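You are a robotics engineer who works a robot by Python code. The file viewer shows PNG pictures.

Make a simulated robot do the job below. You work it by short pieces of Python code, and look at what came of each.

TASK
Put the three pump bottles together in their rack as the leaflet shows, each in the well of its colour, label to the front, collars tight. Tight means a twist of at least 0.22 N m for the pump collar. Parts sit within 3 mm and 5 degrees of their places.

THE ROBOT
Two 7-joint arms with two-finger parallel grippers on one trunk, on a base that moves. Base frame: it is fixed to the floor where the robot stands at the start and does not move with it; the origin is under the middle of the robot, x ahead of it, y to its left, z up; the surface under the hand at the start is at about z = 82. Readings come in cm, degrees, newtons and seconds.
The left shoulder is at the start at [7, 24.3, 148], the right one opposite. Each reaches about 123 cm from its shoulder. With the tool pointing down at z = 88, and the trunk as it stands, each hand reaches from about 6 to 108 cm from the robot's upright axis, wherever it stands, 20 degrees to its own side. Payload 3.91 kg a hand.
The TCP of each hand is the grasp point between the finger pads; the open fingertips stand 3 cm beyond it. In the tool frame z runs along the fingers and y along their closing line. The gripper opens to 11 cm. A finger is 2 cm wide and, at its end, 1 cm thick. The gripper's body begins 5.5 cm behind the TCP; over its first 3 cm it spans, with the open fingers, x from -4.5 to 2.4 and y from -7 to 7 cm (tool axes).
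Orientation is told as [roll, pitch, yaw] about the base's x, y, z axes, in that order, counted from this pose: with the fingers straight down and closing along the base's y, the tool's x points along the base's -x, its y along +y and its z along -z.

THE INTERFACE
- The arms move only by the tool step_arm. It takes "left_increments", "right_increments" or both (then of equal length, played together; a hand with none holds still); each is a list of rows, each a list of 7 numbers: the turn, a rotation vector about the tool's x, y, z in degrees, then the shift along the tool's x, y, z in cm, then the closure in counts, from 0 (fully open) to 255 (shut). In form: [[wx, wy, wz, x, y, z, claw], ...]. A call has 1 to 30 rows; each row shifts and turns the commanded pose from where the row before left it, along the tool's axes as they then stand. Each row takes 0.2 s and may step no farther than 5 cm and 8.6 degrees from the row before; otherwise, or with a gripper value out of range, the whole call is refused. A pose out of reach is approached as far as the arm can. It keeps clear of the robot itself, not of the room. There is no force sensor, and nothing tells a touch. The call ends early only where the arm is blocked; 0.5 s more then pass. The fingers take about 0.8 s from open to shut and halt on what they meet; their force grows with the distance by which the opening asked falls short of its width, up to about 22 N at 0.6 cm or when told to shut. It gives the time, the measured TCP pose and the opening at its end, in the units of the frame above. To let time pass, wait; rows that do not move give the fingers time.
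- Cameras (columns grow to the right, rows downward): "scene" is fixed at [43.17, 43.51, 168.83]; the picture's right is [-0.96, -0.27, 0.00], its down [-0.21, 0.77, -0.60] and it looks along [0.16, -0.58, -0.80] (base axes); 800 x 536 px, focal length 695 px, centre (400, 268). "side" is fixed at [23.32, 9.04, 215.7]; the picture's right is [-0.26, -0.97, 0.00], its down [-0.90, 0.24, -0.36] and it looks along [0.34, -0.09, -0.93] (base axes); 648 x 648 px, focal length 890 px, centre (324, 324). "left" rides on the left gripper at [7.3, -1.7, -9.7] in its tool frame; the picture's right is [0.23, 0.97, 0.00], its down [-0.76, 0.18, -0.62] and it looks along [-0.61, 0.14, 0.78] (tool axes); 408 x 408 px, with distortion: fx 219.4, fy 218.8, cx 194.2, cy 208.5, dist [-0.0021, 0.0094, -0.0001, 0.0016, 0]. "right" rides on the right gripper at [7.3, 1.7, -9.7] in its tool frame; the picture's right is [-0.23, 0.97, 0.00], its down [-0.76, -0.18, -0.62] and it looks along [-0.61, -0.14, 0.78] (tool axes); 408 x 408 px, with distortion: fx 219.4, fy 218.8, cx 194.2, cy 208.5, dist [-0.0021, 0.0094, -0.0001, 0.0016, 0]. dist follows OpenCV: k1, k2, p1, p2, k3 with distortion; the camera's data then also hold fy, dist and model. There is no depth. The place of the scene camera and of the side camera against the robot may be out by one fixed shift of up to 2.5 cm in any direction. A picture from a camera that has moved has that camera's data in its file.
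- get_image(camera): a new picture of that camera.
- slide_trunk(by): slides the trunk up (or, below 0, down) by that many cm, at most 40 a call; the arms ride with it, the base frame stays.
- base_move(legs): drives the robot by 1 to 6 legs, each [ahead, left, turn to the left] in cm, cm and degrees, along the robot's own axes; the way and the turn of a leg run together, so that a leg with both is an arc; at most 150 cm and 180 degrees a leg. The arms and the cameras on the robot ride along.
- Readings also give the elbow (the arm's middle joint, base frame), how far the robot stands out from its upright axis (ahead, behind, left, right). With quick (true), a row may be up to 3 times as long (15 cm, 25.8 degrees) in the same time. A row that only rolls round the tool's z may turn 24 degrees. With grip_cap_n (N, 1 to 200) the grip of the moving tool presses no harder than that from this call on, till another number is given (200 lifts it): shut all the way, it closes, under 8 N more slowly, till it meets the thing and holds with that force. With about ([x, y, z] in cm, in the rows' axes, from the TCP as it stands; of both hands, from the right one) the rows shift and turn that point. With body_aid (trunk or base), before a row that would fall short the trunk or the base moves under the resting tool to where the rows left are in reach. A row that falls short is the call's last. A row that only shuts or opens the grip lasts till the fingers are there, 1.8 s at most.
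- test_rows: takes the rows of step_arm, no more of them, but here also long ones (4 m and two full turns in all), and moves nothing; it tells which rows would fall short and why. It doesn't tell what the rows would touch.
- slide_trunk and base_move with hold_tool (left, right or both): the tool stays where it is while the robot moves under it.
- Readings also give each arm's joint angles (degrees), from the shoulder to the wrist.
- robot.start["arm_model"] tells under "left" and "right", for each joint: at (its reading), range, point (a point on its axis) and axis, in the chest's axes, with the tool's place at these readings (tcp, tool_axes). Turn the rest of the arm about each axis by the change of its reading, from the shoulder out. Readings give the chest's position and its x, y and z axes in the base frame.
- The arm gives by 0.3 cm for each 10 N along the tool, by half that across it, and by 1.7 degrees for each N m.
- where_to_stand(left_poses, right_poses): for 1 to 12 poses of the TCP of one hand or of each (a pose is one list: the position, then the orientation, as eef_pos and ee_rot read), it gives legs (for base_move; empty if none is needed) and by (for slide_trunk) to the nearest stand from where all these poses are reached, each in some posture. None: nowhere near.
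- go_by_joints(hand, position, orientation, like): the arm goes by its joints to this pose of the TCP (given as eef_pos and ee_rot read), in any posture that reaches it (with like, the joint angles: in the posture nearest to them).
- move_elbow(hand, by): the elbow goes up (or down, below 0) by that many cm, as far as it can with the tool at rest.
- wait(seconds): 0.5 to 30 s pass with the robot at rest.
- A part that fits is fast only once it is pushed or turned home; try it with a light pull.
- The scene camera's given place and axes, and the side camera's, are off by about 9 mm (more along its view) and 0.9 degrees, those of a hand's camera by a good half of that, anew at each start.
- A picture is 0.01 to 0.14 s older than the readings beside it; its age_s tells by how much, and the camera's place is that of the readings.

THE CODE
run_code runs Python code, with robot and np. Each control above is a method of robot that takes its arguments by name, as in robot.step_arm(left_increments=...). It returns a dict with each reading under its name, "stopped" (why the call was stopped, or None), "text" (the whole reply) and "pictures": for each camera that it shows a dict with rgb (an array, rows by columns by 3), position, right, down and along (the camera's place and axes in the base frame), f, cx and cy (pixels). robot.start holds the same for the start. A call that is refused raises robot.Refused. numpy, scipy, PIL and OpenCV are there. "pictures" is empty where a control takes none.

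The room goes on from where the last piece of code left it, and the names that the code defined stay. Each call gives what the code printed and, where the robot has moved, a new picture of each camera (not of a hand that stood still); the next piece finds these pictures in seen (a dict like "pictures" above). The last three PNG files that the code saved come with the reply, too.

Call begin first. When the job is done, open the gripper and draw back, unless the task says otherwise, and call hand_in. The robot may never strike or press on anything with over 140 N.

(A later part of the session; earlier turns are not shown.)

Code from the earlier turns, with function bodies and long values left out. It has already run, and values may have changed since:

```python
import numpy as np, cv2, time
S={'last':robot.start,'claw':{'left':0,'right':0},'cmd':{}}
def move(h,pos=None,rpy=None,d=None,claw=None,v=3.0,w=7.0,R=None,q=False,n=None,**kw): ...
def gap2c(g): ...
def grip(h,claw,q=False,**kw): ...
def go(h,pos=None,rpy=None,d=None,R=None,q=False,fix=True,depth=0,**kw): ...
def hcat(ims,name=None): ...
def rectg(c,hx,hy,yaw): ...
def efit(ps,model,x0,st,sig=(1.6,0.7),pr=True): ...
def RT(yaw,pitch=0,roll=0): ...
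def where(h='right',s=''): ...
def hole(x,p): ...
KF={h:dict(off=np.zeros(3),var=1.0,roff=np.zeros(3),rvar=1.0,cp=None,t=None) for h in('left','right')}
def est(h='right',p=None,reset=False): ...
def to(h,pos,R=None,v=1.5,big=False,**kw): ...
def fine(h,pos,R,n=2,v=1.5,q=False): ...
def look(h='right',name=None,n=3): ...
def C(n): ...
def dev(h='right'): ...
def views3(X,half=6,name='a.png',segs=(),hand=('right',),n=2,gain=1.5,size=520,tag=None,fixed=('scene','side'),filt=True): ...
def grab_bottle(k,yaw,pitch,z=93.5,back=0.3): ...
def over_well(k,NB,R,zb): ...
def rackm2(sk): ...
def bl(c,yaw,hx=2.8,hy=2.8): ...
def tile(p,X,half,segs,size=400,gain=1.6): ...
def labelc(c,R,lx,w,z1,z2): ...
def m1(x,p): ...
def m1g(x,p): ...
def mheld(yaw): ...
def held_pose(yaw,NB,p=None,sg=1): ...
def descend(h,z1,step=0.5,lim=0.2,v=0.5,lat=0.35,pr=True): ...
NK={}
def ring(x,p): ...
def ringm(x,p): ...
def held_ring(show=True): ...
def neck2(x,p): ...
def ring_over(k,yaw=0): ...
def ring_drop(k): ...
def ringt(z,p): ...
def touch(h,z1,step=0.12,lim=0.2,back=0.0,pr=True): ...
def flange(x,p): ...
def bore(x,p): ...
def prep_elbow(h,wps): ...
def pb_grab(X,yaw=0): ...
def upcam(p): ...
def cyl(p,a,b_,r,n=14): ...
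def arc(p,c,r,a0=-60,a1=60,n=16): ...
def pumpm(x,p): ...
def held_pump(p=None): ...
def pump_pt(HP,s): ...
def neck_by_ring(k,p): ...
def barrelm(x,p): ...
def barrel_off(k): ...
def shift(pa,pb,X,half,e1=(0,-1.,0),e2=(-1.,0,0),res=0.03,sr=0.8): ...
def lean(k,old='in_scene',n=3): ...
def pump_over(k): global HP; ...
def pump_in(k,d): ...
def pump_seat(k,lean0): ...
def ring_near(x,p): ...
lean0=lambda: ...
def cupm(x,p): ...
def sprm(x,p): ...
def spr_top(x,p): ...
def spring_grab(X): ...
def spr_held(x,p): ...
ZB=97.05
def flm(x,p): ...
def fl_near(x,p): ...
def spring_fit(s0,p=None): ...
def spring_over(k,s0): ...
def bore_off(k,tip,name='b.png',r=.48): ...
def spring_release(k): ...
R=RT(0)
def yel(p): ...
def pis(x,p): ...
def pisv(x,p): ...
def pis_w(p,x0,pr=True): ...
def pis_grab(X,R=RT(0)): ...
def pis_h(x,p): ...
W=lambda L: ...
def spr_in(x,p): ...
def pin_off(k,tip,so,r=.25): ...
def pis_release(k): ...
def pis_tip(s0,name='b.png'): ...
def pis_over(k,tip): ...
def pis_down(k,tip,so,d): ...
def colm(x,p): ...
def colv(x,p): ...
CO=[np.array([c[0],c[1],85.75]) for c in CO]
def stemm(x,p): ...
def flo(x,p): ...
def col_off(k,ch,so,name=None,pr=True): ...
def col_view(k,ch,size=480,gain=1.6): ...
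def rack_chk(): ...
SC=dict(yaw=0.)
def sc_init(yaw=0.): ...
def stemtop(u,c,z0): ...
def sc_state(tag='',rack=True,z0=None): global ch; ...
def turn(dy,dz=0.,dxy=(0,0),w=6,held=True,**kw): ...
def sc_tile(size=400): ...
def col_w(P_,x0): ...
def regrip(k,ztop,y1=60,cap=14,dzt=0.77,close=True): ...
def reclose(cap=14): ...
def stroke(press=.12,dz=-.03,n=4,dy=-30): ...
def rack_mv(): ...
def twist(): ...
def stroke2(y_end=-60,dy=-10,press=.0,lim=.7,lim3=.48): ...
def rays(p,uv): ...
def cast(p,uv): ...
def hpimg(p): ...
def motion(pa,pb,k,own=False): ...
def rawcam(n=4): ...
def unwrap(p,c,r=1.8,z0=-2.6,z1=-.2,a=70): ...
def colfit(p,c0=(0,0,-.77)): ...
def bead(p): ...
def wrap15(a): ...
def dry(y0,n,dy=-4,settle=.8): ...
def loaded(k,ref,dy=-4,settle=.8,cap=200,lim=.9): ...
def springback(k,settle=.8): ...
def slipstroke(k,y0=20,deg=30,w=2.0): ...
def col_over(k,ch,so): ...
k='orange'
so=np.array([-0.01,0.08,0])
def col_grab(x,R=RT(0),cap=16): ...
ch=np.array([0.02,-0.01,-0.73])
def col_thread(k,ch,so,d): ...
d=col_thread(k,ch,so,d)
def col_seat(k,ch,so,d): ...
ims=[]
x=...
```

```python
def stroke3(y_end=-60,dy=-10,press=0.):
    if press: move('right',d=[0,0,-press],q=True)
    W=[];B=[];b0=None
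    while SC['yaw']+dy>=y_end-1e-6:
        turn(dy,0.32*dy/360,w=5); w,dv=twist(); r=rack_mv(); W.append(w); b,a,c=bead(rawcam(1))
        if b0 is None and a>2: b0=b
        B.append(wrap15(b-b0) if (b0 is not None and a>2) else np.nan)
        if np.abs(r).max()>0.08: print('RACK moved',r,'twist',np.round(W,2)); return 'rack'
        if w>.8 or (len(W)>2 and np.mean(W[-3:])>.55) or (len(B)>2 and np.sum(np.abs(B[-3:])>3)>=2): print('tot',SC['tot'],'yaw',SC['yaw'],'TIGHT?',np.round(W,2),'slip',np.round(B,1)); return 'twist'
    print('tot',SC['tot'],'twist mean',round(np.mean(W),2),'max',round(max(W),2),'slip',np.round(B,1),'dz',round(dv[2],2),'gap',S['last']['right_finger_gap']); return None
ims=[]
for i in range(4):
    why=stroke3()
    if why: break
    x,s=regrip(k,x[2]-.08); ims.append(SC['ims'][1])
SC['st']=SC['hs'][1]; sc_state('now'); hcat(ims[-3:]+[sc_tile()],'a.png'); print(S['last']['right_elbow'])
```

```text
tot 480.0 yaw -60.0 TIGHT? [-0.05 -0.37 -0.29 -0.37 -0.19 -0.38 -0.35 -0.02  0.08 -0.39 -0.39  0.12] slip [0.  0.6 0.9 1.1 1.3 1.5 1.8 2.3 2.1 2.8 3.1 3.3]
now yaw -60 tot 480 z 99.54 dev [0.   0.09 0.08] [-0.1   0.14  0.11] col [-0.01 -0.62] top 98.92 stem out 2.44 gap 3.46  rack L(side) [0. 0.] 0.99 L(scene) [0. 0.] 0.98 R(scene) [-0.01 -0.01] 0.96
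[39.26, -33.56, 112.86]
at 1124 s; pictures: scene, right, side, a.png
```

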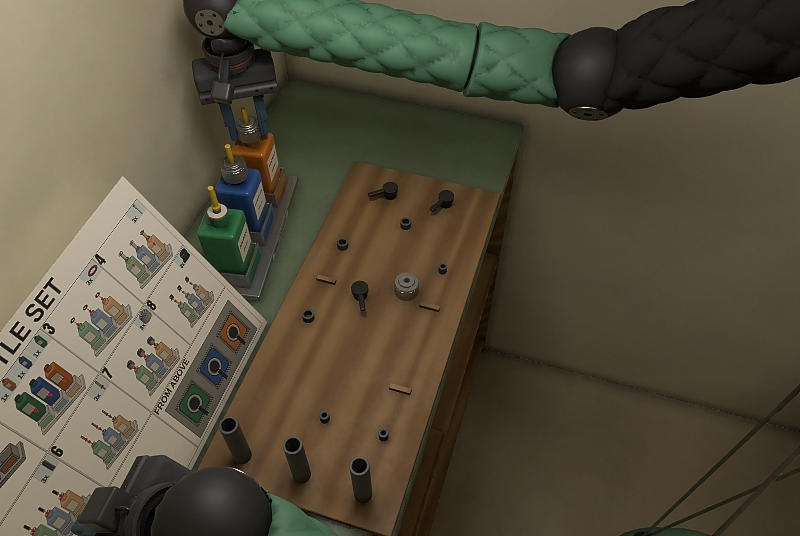

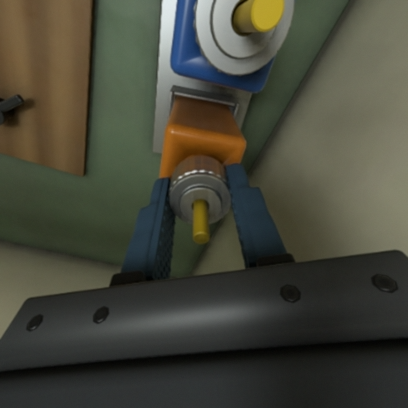

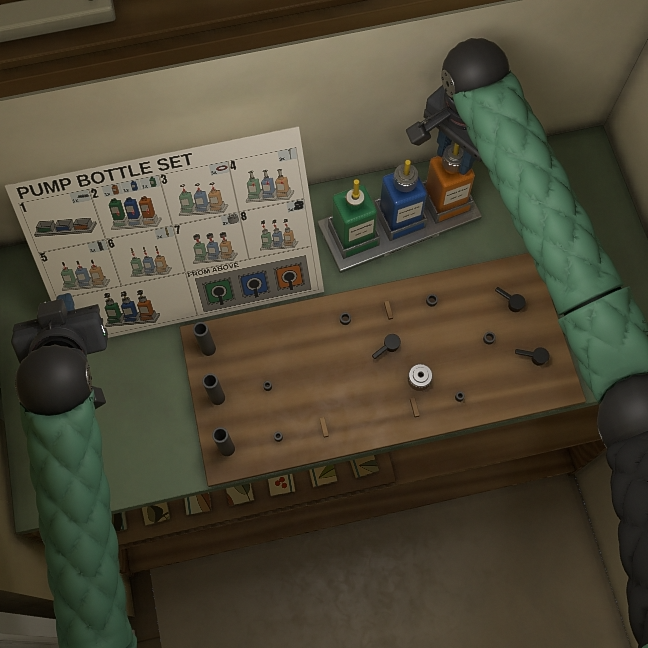

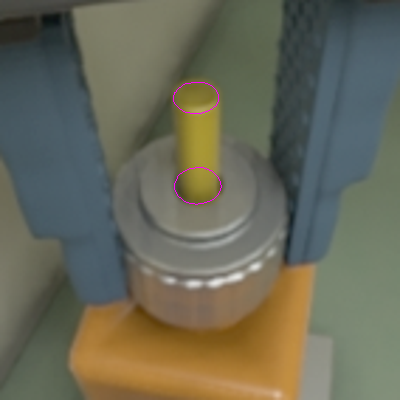

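```python
def stroke3(y_end=-60,dy=-10,press=0.):
    if press: move('right',d=[0,0,-press],q=True)
    W=[];B=[];b0=None
    while SC['yaw']+dy>=y_end-1e-6:
        turn(dy,0.32*dy/360,w=5); w,dv=twist(); r=rack_mv(); W.append(w); b,a,c=bead(rawcam(1))
        B.append(wrap15(b-b0) if (b0 is not None and a>2) else 0.); b0=b if a>2 else None
        if np.abs(r).max()>0.08: print('RACK moved',r,'twist',np.round(W,2)); return 'rack'
        if w>.85 or (len(W)>2 and np.mean(W[-3:])>.58) or (len(B)>2 and np.sum(np.abs(B[-3:])>2.5)>=2): print('tot',SC['tot'],'yaw',SC['yaw'],'TIGHT?',np.round(W,2),'slip',np.round(B,1)); return 'twist'
    print('tot',SC['tot'],'twist mean',round(np.mean(W),2),'max',round(max(W),2),'slip',np.round(B,1),'dz',round(dv[2],2),'gap',S['last']['right_finger_gap']); return None
ims=[]; x,s=regrip(k,98.85)
for i in range(4):
    why=stroke3()
    if why: break
    x,s=regrip(k,x[2]-.08); ims.append(SC['ims'][1])
SC['st']=SC['hs'][1]; sc_state('now'); hcat(ims[-3:]+[sc_tile()],'a.png'); print(S['last']['right_elbow'])
```

```text
free: tot 480 collar [-0.08 -0.05 98.7 ] stem out [2.9  2.58]  rack L(side) [0. 0.] 0.99 L(scene) [0. 0.] 0.98 R(scene) [ 0. -0.] 0.97
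tot 600.0 twist mean -0.05 max 0.2 slip [ 0.  -0.4  0.3 -0.   0.7  0.1  0.3 -0.2  0.1  1.3  0.3  0.7] dz 0.09 gap 3.47
free: tot 600 collar [-0.07 -0.13 98.68] stem out [3.02 2.64]  rack L(side) [0. 0.] 0.99 L(scene) [0. 0.] 0.97 R(scene) [-0.  0.] 0.98
tot 720.0 twist mean -0.22 max -0.03 slip [ 0.  -0.1  0.3 -0.1  0.3  0.2 -0.1  0.2  0.   0.2  0.4  0.3] dz 0.1 gap 3.44
free: tot 720 collar [-0.13 -0.21 98.78] stem out [2.67 2.69]  rack L(side) [0.01 0.01] 0.99 L(scene) [0. 0.] 0.98 R(scene) [0. 0.] 0.98
tot 840.0 twist mean 0.17 max 0.5 slip [ 0.   0.5  0.1  0.1  0.2  0.2 -0.2  0.   0.   0.3  0.4  0.4] dz 0.1 gap 3.45
free: tot 840 collar [-0.1  -0.1  98.39] stem out [3.22 2.82]  rack L(side) [0. 0.] 0.99 L(scene) [0. 0.] 0.97 R(scene) [-0. -0.] 0.98
tot 960.0 twist mean 0.11 max 0.32 slip [ 0.  -0.5  0.1  0.2  0.2  0.1  0.   0.1  0.3  0.2  0.4  0.3] dz 0.01 gap 3.47
free: tot 960 collar [-0.07 -0.02 98.29] stem out [3.33 3.03]  rack L(side) [0. 0.] 0.99 L(scene) [0. 0.] 0.98 R(scene) [-0.    0.01] 0.98
now yaw 60 tot 960 z 99.09 dev [ 0.04  0.   -0.04] [ 0.22  0.25 -0.04] col [-0.02 -0.73] top 98.36 stem out 2.99 gap 3.43  rack L(side) [0. 0.] 0.99 L(scene) [0. 0.] 0.98 R(scene) [0.   0.01] 0.97
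[40.12, -40.61, 118.88]
at 1189 s; pictures: scene, right, side, a.png
```

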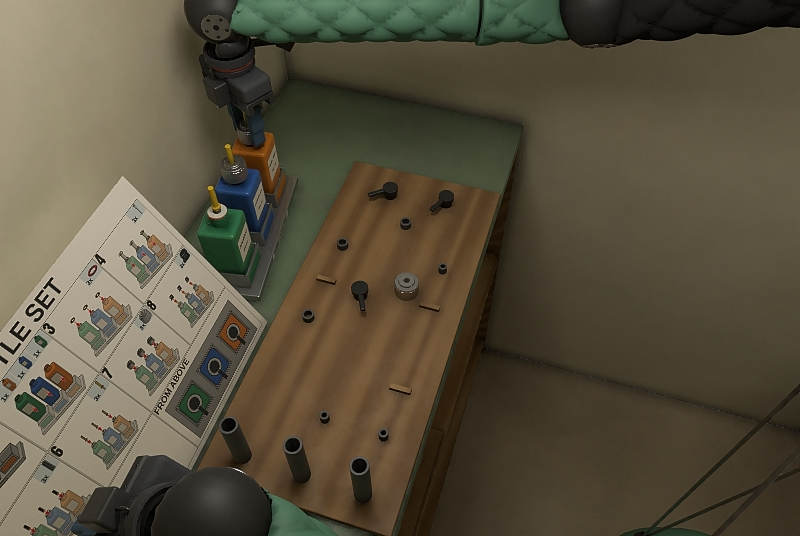

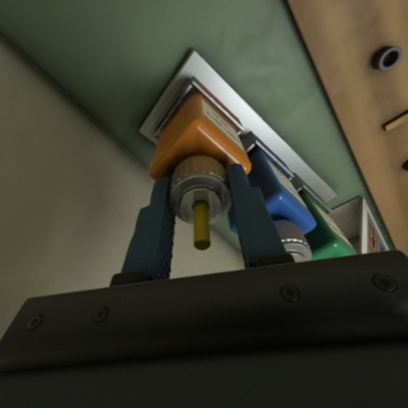

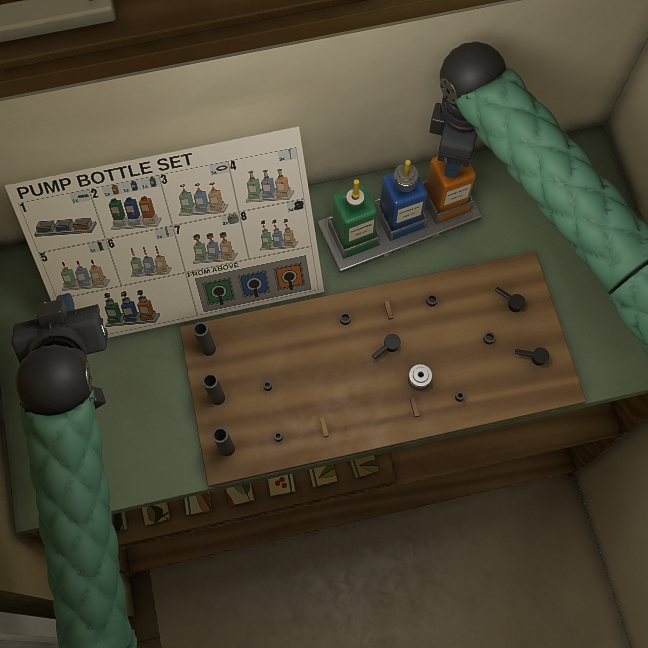

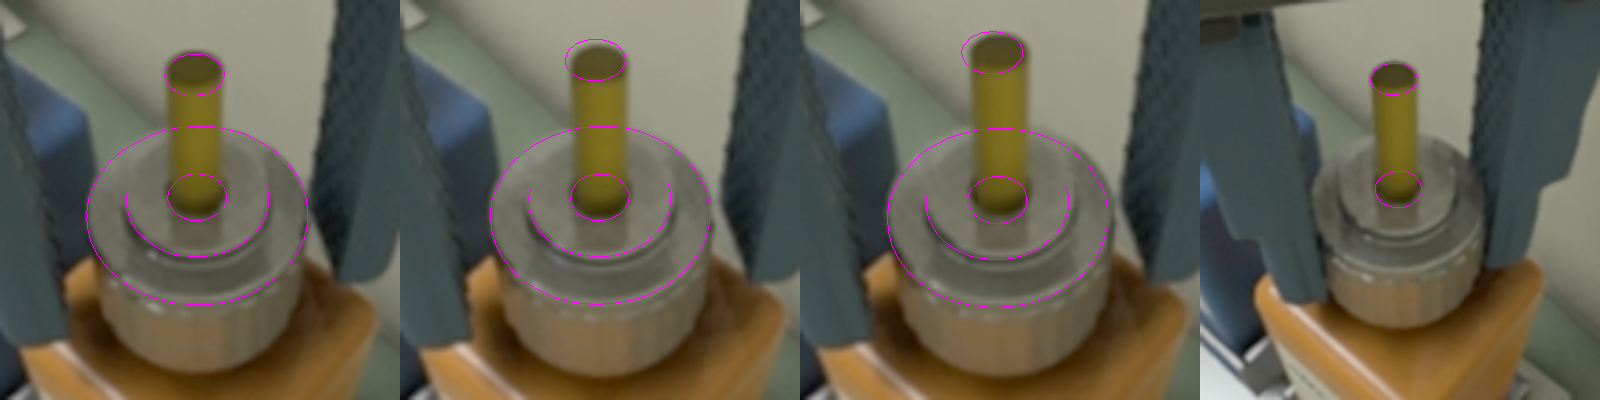

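```python
ims=[]
for i in range(2):
    why=stroke3()
    if why: break
    x,s=regrip(k,98.35); ims.append(SC['ims'][1])
SC['st']=SC['hs'][1]; sc_state('now'); hcat(ims[-3:]+[sc_tile()],'a.png')
if why=='twist': springback(k)
```

```text
tot 1080.0 twist mean -0.05 max 0.28 slip [0.  0.  0.1 0.  0.3 0.  0.1 0.1 0.2 0.3 0.3 0.6] dz -0.03 gap 3.43
free: tot 1080 collar [-0.1  -0.05 98.14] stem out [3.39 3.06]  rack L(side) [0. 0.] 0.99 L(scene) [0. 0.] 0.98 R(scene) [0.   0.01] 0.98
tot 1110.0 yaw 30.0 TIGHT? [0.17 0.24 0.01] slip [ 0.   4.1 -6.5]
now yaw 30 tot 1110 z 98.95 dev [ 0.06 -0.08  0.12] [ 0.09  0.09 -0.02] col [-0.04 -0.79] top 98.16 stem out 3.07 gap 3.57  rack L(side) [0.01 0.  ] 0.99 L(scene) [0. 0.] 0.97 R(scene) [-0.  0.] 0.98
yaw 30 gap 3.57 hold -0.01 open -0.38 | beads -1.72 -1.81 -1.34 world -1.34 | tilt [-0.06 -0.44] shift [-0.03 -0.01  0.01] j7 -12.7 -12.2
at 1210 s; pictures: scene, right, side, a.png
```

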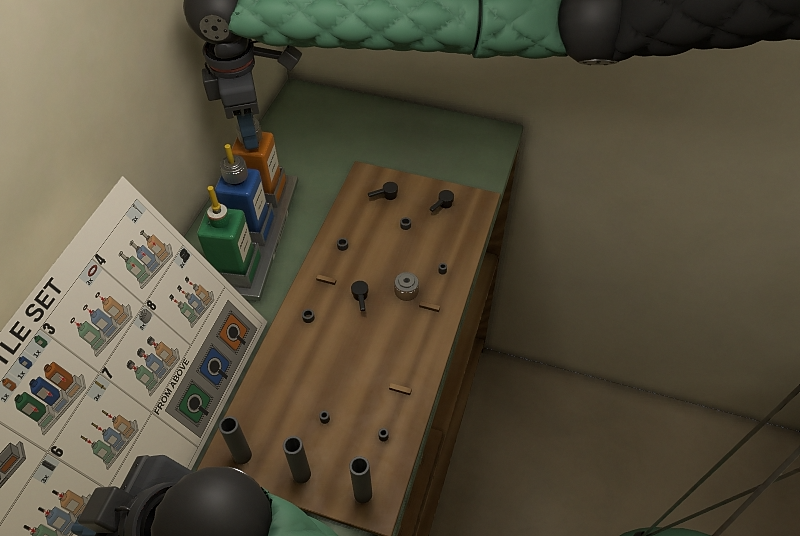

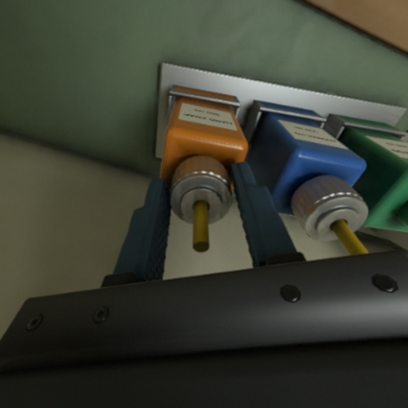

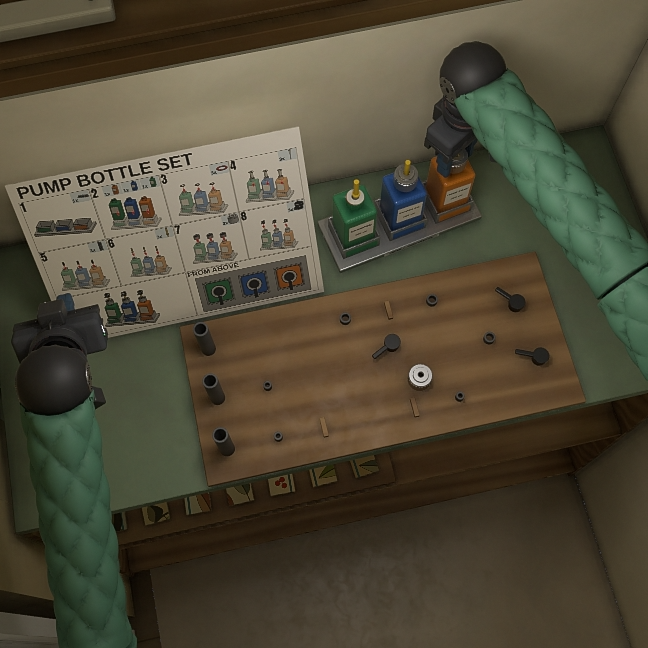

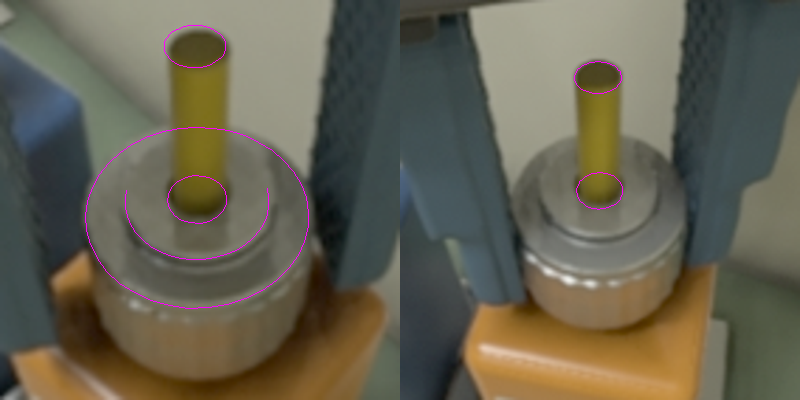

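```python
r1=slipstroke(k); r2=slipstroke(k); print(rack_chk())
```

```text
start world -0.97 collar advance [ 1.4  4.9  9.2 13.5 16.9 18.6] twist [0.42 0.17 0.9  0.74 0.85 0.77]
yaw -10 gap 3.46 hold -0.45 open -0.48 | beads 5.45 5.57 5.44 world -4.56 | tilt [0.06 0.06] shift [-0.01  0.   -0.04] j7 24.0 24.7
start world -4.93 collar advance [2.1 2.5 3.1 3.1 3.3 4.7] twist [0.69 0.38 0.3  0.16 0.3  0.92]
yaw -10 gap 3.44 hold -0.43 open -0.54 | beads 0.41 0.62 0.22 world 5.22 | tilt [-0.23 -0.18] shift [ 0.   -0.06 -0.04] j7 24.0 24.9
 rack L(side) [0. 0.] 0.99 L(scene) [0. 0.] 0.98 R(scene) [-0.  0.] 0.97
at 1236 s; pictures: scene, right, side
```

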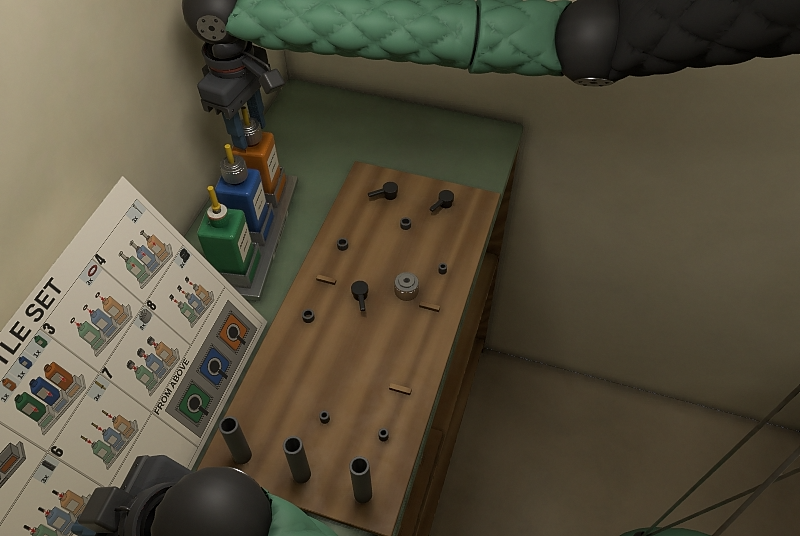

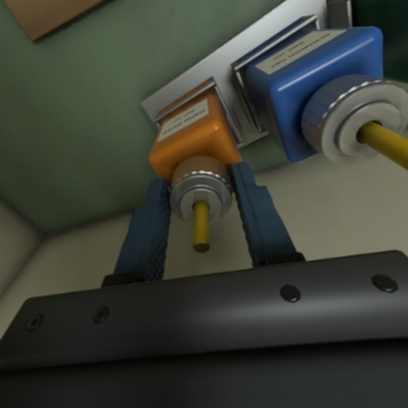

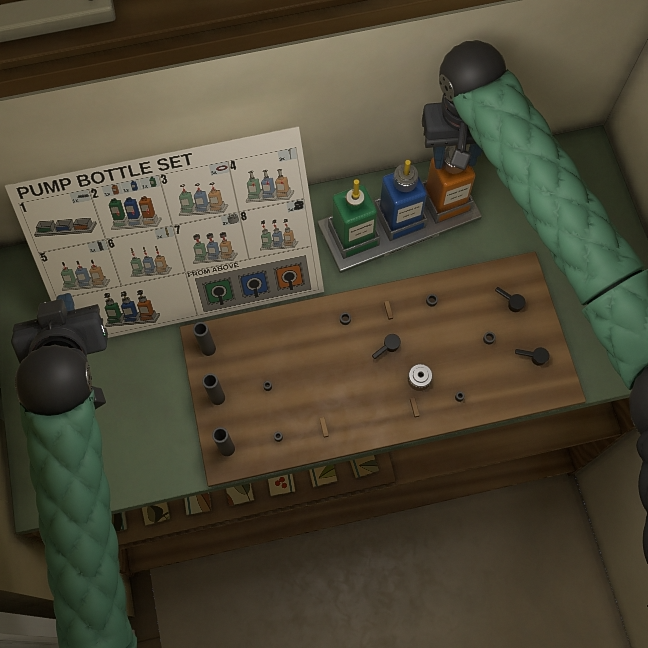

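```python
grip('right',gap2c(4.7),q=True); turn(-SC['yaw'],held=False); move('right',d=[0,0,7],v=1.5,q=True)
k='green'; n=np.r_[NK[k][:2],ZB]
go('right',[n[0],n[1],105.5],R=RT(0),v=2.5,q=True); est(reset=True); look('right','over_green',n=6)
fine('right',[n[0],n[1],99.9],RT(0)); sc_init(); P_=[];ims=[]
for yw in(0,55,-55):
    turn(yw-SC['yaw'],held=False,w=10); p=rawcam(6); f=efit([p],flo,n,[.06,.06,0],pr=False); q=dict(p); q['position']=p['position']-(f-n); P_.append(q); print(yw,f-n)
xs=efit(P_+[yel(p) for p in P_],stemm,[n[0],n[1]-.05,101.5,n[0],n[1]-.05],[.05,.05,.05,.05,.05],sig=(1.2,.7)); print('top',xs[:2]-n[:2],'disc',xs[3:5]-n[:2])
hcat([tile(p,n+[0,0,1.5],3.2,[L for L,_ in stemm(xs,p)+flo(n,p)],size=560) for p in P_],'a.png')
turn(-SC['yaw'],held=False,w=10); move('right',d=[0,0,5.5],v=1.5,q=True)
```

```text
fine tool [ 87.02 -10.54  99.9 ] [-0.09 -0.26 -0.02] err [ 0.01 -0.07  0.  ] [-0.09 -0.26 -0.02] off [-0.04 -0.15  1.49] j [44, 22, -38, 75, 40, -100, 27] elb [ 41. -31. 113.]
0 [ 0.04 -0.01  0.  ]
55 [0.01 0.07 0.  ]
-55 [-0.07 -0.09  0.  ]
[ 86.98 -10.57 101.47  86.99 -10.56] score 2.496
top [-0.03 -0.1 ] disc [-0.02 -0.09]
at 1251 s; pictures: scene, right, side, a.png
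```

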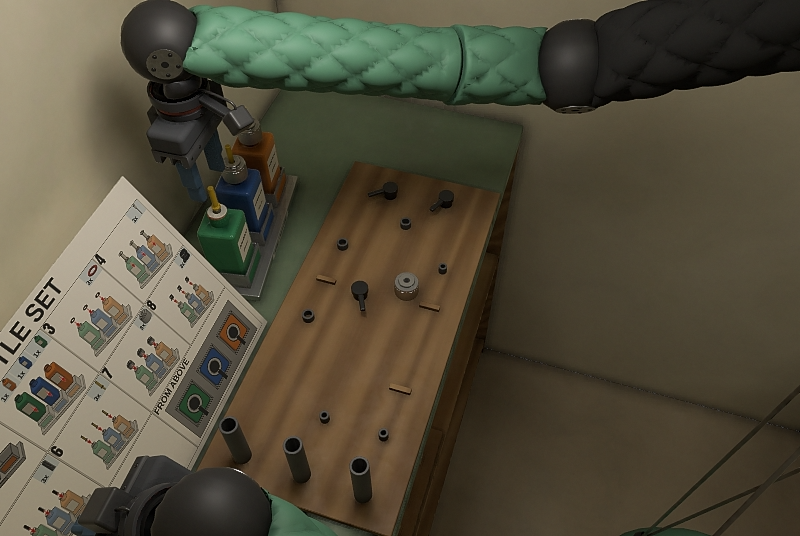

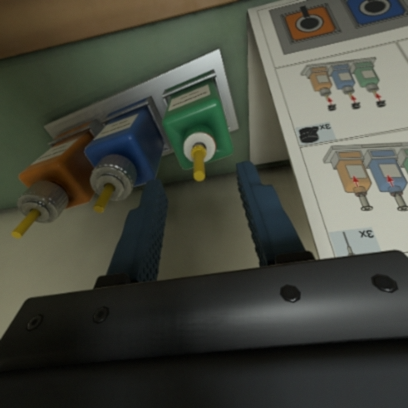

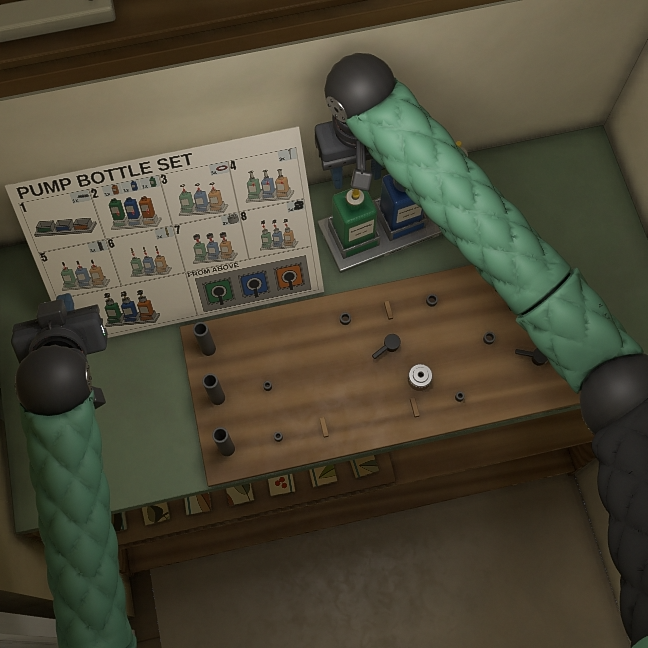

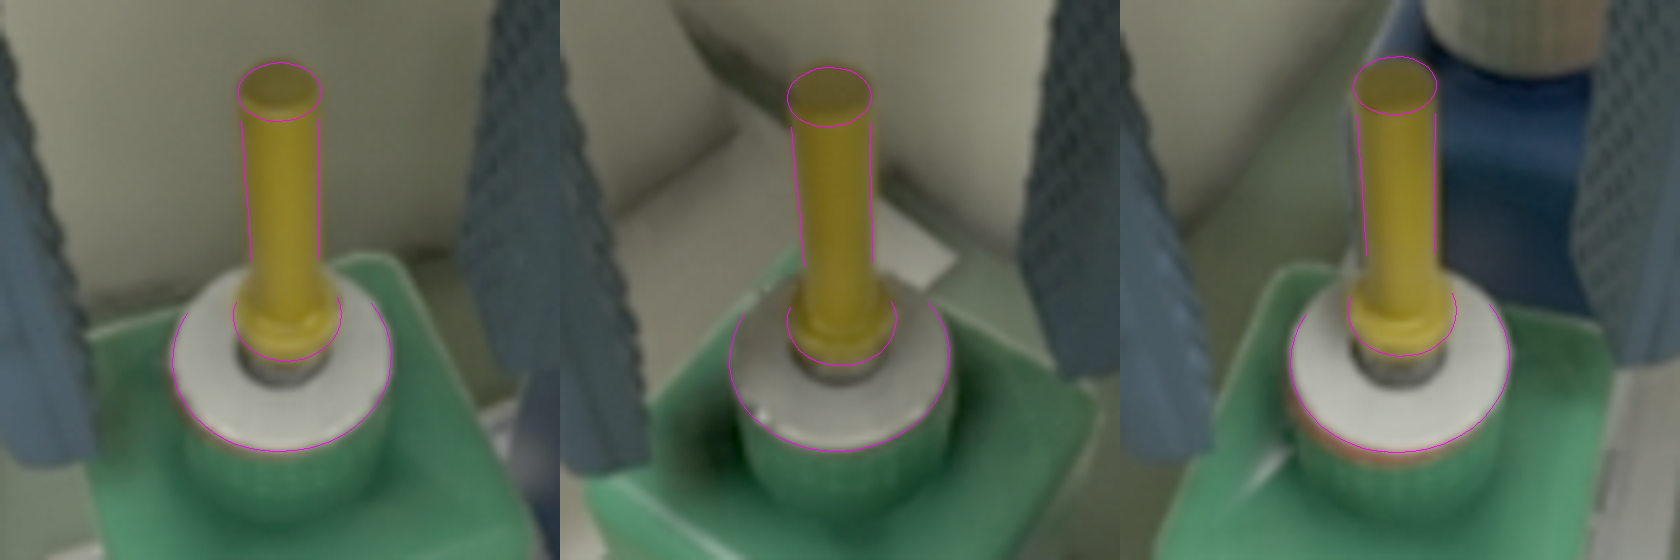

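```python
go('right',[76,-13,103],R=RT(0),v=2.5,q=True); est()
X=CO[2]; to('right',[68,-14,94],RT(0),v=2.5,big=True); est()
to('right',[X[0],X[1],90.0],RT(0),v=2.5,big=True); est()
fine('right',[X[0],X[1],89.6],RT(0)); p=look(n=5); x=efit([p],colv,X,[.06,.06,0])
hcat([tile(p,x-[0,0,1],5.5,[L for L,_ in colv(x,p)]+[rectg([x[0],x[1]+sg*2.95,85.45],1,.6,0) for sg in(1,-1)],size=600)],'b.png')
if np.abs(x-X).max()<.3: ch=col_grab(x)
```

```text
fine tool [ 60.35 -13.81  89.63] [-0.01  0.05 -0.22] err [ 0.01 -0.01  0.03] [-0.01  0.05 -0.22] off [-0.1  -0.19  1.75] j [16, 34, -34, 106, 37, -98, 38] elb [ 19. -42. 105.]
[ 60.4  -13.79  85.75] score 1.272
[ 60.31 -13.83  85.75] score 1.343
fine tool [ 60.36 -13.79  86.51] [-0.07 -0.16 -0.12] err [0.02 0.03 0.01] [-0.07 -0.16 -0.12] off [-0.06 -0.27  1.82] j [15, 34, -35, 104, 36, -95, 37] elb [ 18. -42. 104.]
[ 60.36 -13.84  85.75] score 1.418
collar top in tool frame before [-0.01 -0.04 -0.76]
t=1262.5 right pos [ 60.44 -13.81  86.47] rot [0.1 0.  0.2] gap 3.53 | err [ 0.02 -0.29  1.78] [-0.3  0.2  0.2] | j [15, 34, -35, 104, 36, -95, 36] elb [18, -42, 104]
gap 3.53 gap 3.53 gap 3.53 [ 0.05  0.01 -0.76] score 1.356
gap 3.53
[ 0.05  0.   -0.76] score 1.76
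at 1266 s; pictures: scene, right, side, b.png, a.png
```

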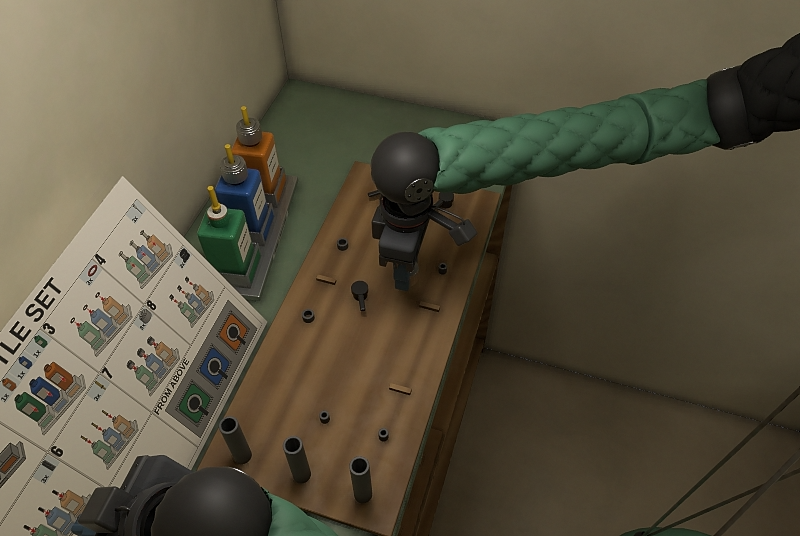

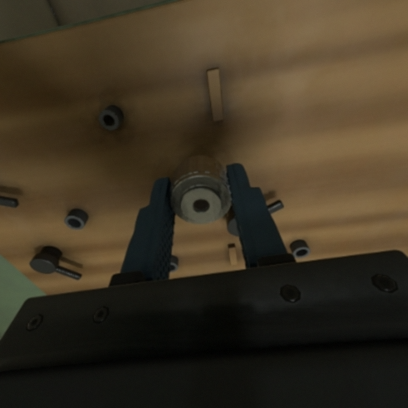

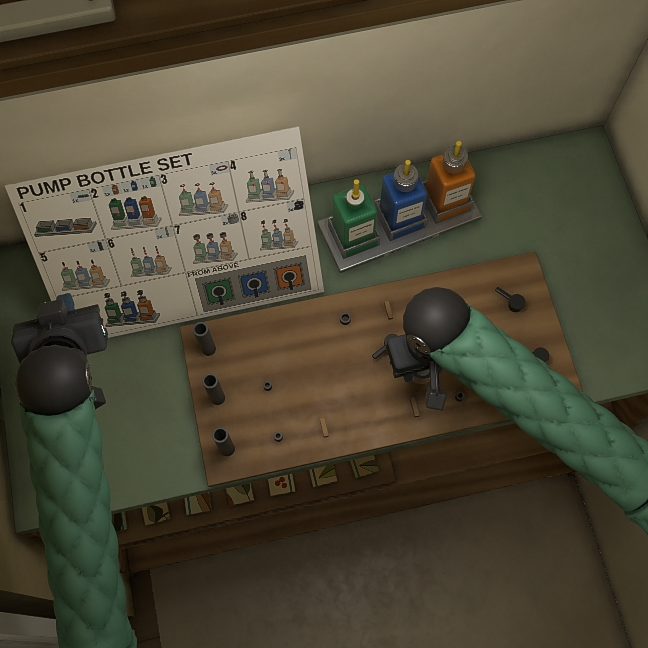

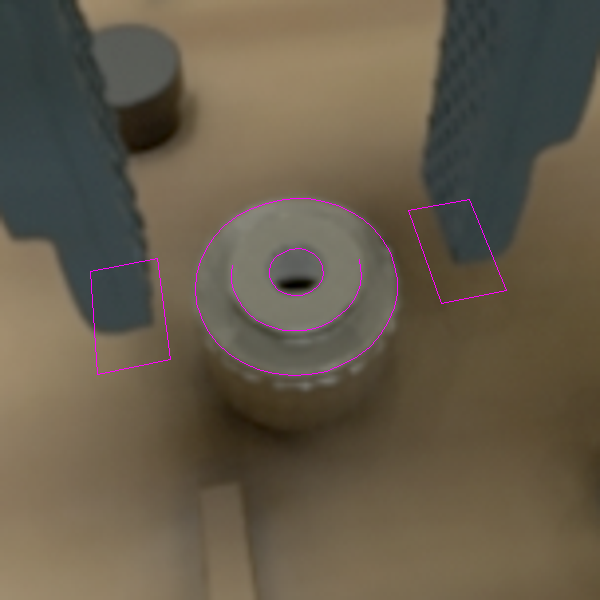

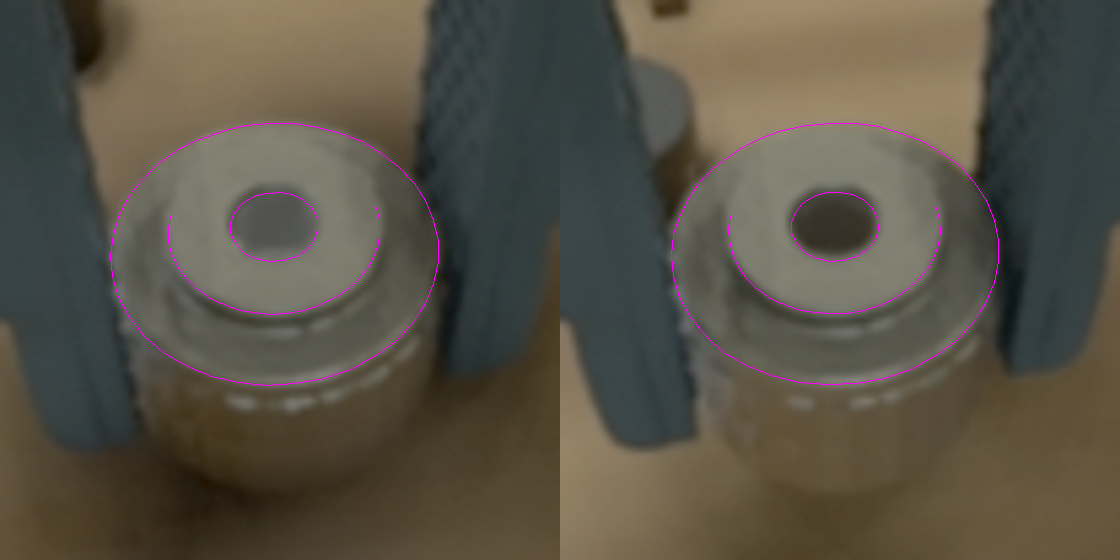

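```python
def rezero(h='right'):
    kf=KF[h]; cp,cR=S['cmd'][h]; S['cmd'][h]=(cp+kf['off'],cR); kf['cp']=(kf['cp'][0]+kf['off'],kf['cp'][1]); kf['off']=np.zeros(3)
est(); rezero()
k='green'; so=np.array([-0.02,-0.09,0]); go('right',[66,-14,96],R=R,v=2,q=True); d=col_over(k,ch,so)
```

```text
fine tool [ 86.92 -10.56 106.45] [ 0.06 -0.06  0.09] err [-0.02 -0.    0.05] [ 0.06 -0.06  0.09] off [ 0.03  0.05 -0.18] j [50, 26, -45, 79, 49, -102, 33] elb [ 43. -35. 118.]
collar in hand [ 0.05 -0.   -0.76] bottom z 102.99 flange-NK [ 0.04 -0.02] stem-hole [ 0.06 -0.02]
collar in hand [ 0.05 -0.   -0.76] bottom z 101.92 flange-NK [-0.02 -0.04] stem-hole [ 0.02 -0.05]
at 1274 s; pictures: scene, right, side, b.png
```

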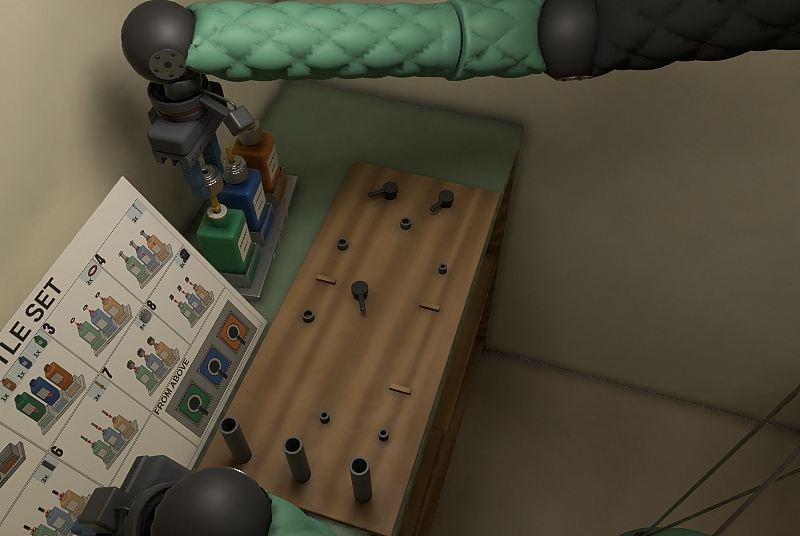

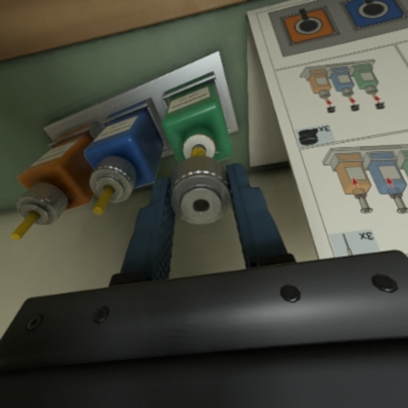

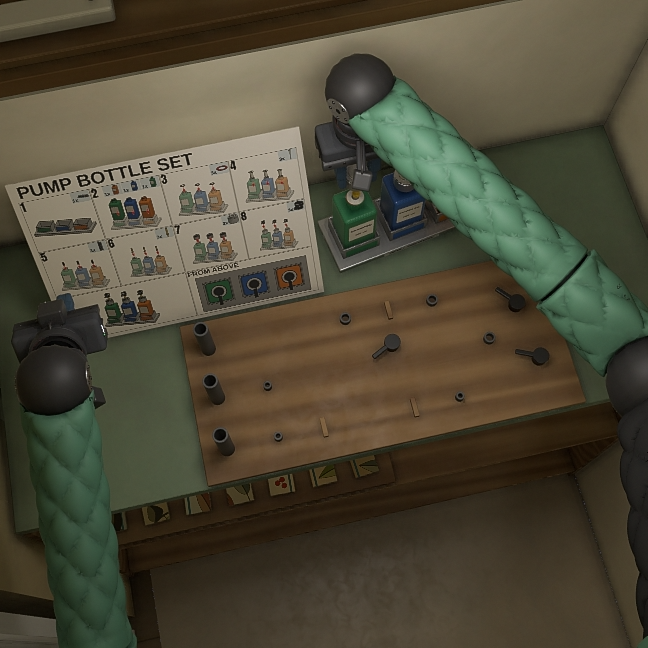

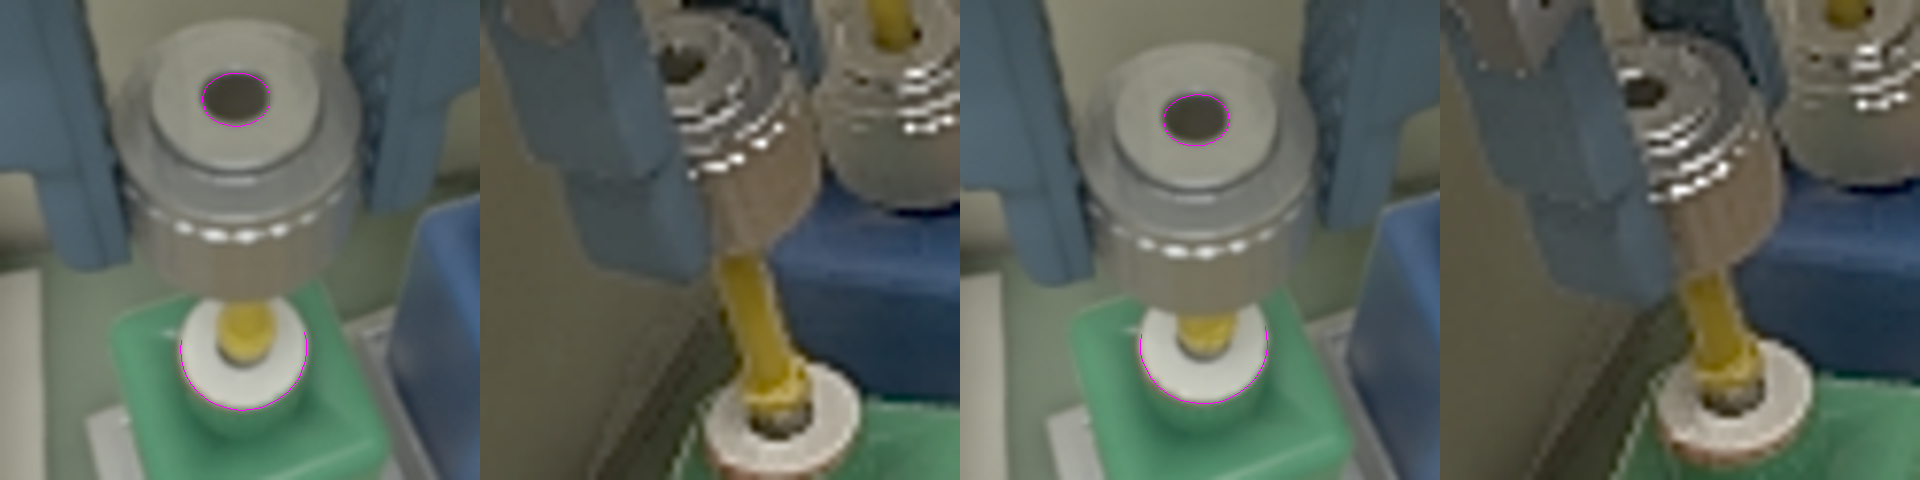

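```python
d=col_thread(k,ch,so,d)
```

```text
collar in hand [ 0.05 -0.   -0.76] bottom z 101.09 flange-NK [ 0.03 -0.02] stem-hole [ 0.01 -0.  ]
collar in hand [ 0.05 -0.   -0.76] bottom z 100.48 flange-NK [-0.02  0.  ] stem-hole [-0.  0.]
  no stall [103.66 103.54 103.32 103.12 103.06]
collar in hand [ 0.05 -0.   -0.76] bottom z 99.58 flange-NK [-0.08 -0.05] stem-hole [-0.08 -0.02]
at 1279 s; pictures: scene, right, side, a.png
```

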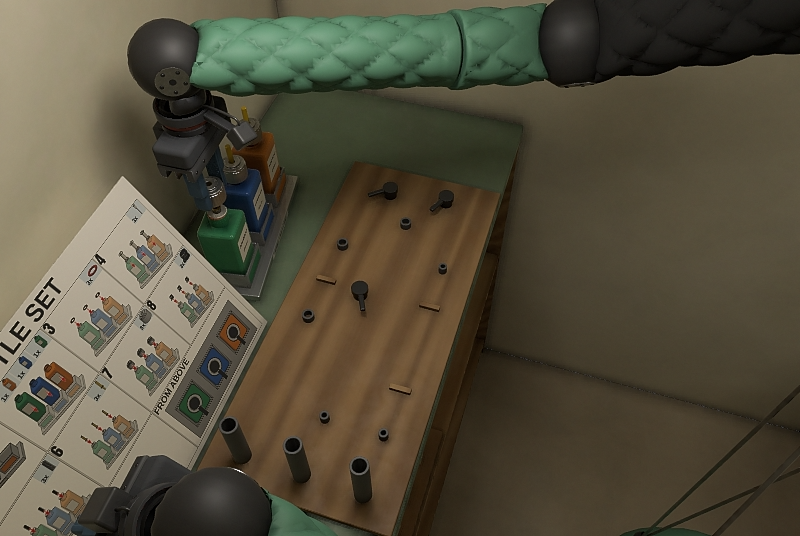

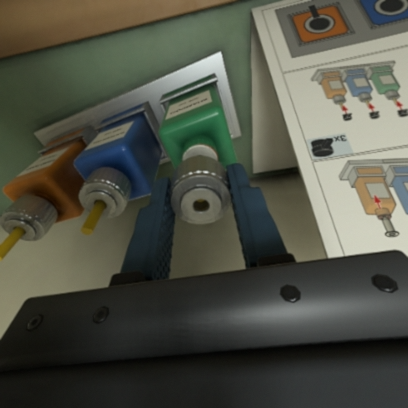

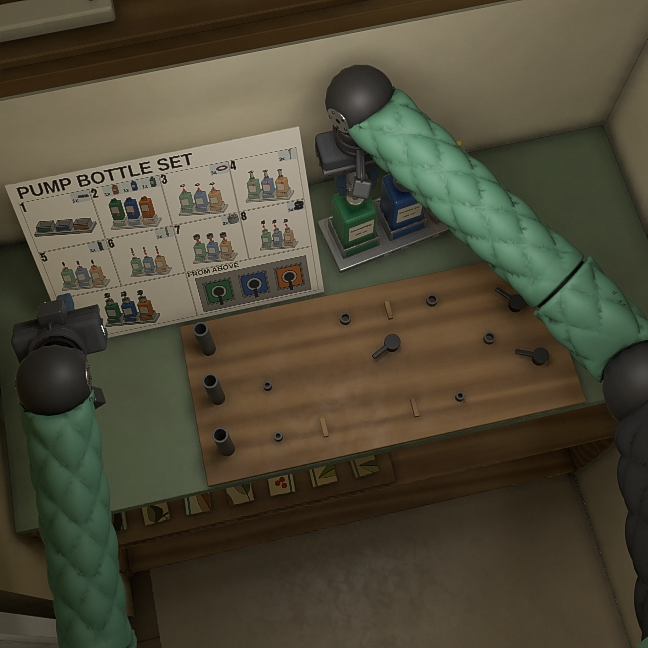

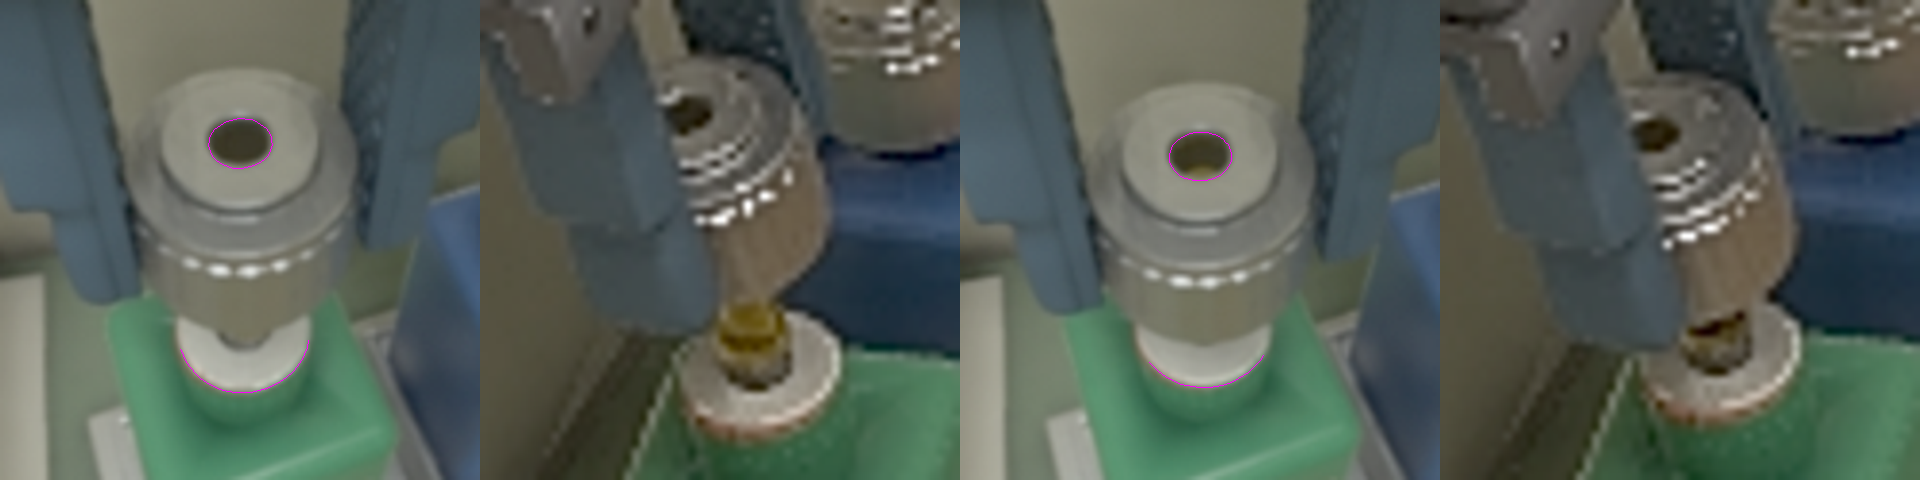

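```python
move('right',d=[.6*d[0],.6*d[1],-0.15],v=.4,q=True); est()
z=touch('right',101.8,step=0.2,lim=0.25)
d,i1=col_off(k,ch,so)
if z is None:
    move('right',d=[0,.12,-.4],q=True); est()
    z=touch('right',100.6,step=0.15,lim=0.22)
    if z is None:
        sc_init(); turn(60,held=False,w=8,dxy=(.02,-.04)); est(reset=True)
        z=touch('right',99.5,step=0.1,lim=0.2)
i2=col_view(k,ch); hcat([i1,i2],'a.png')
```

```text
no stall [102.69 102.54 102.23 102.1  101.93 101.73]
collar in hand [ 0.05 -0.   -0.76] bottom z 98.23 flange-NK [-0.  0.] stem-hole [-0.04  0.06]
  no stall [101.31 101.06 100.85 100.8  100.56]
  stall [100.47 100.4  100.22 100.14 100.13 100.12 100.06 100.06 100.06] [0.08 0.02 0.29] [-0.1 -0.1 -0.2]
tool [ 87.02 -10.52 100.06] collar in hand [ 0.03  0.01 -0.76] gap 3.53
at 1292 s; pictures: scene, right, side, a.png
```

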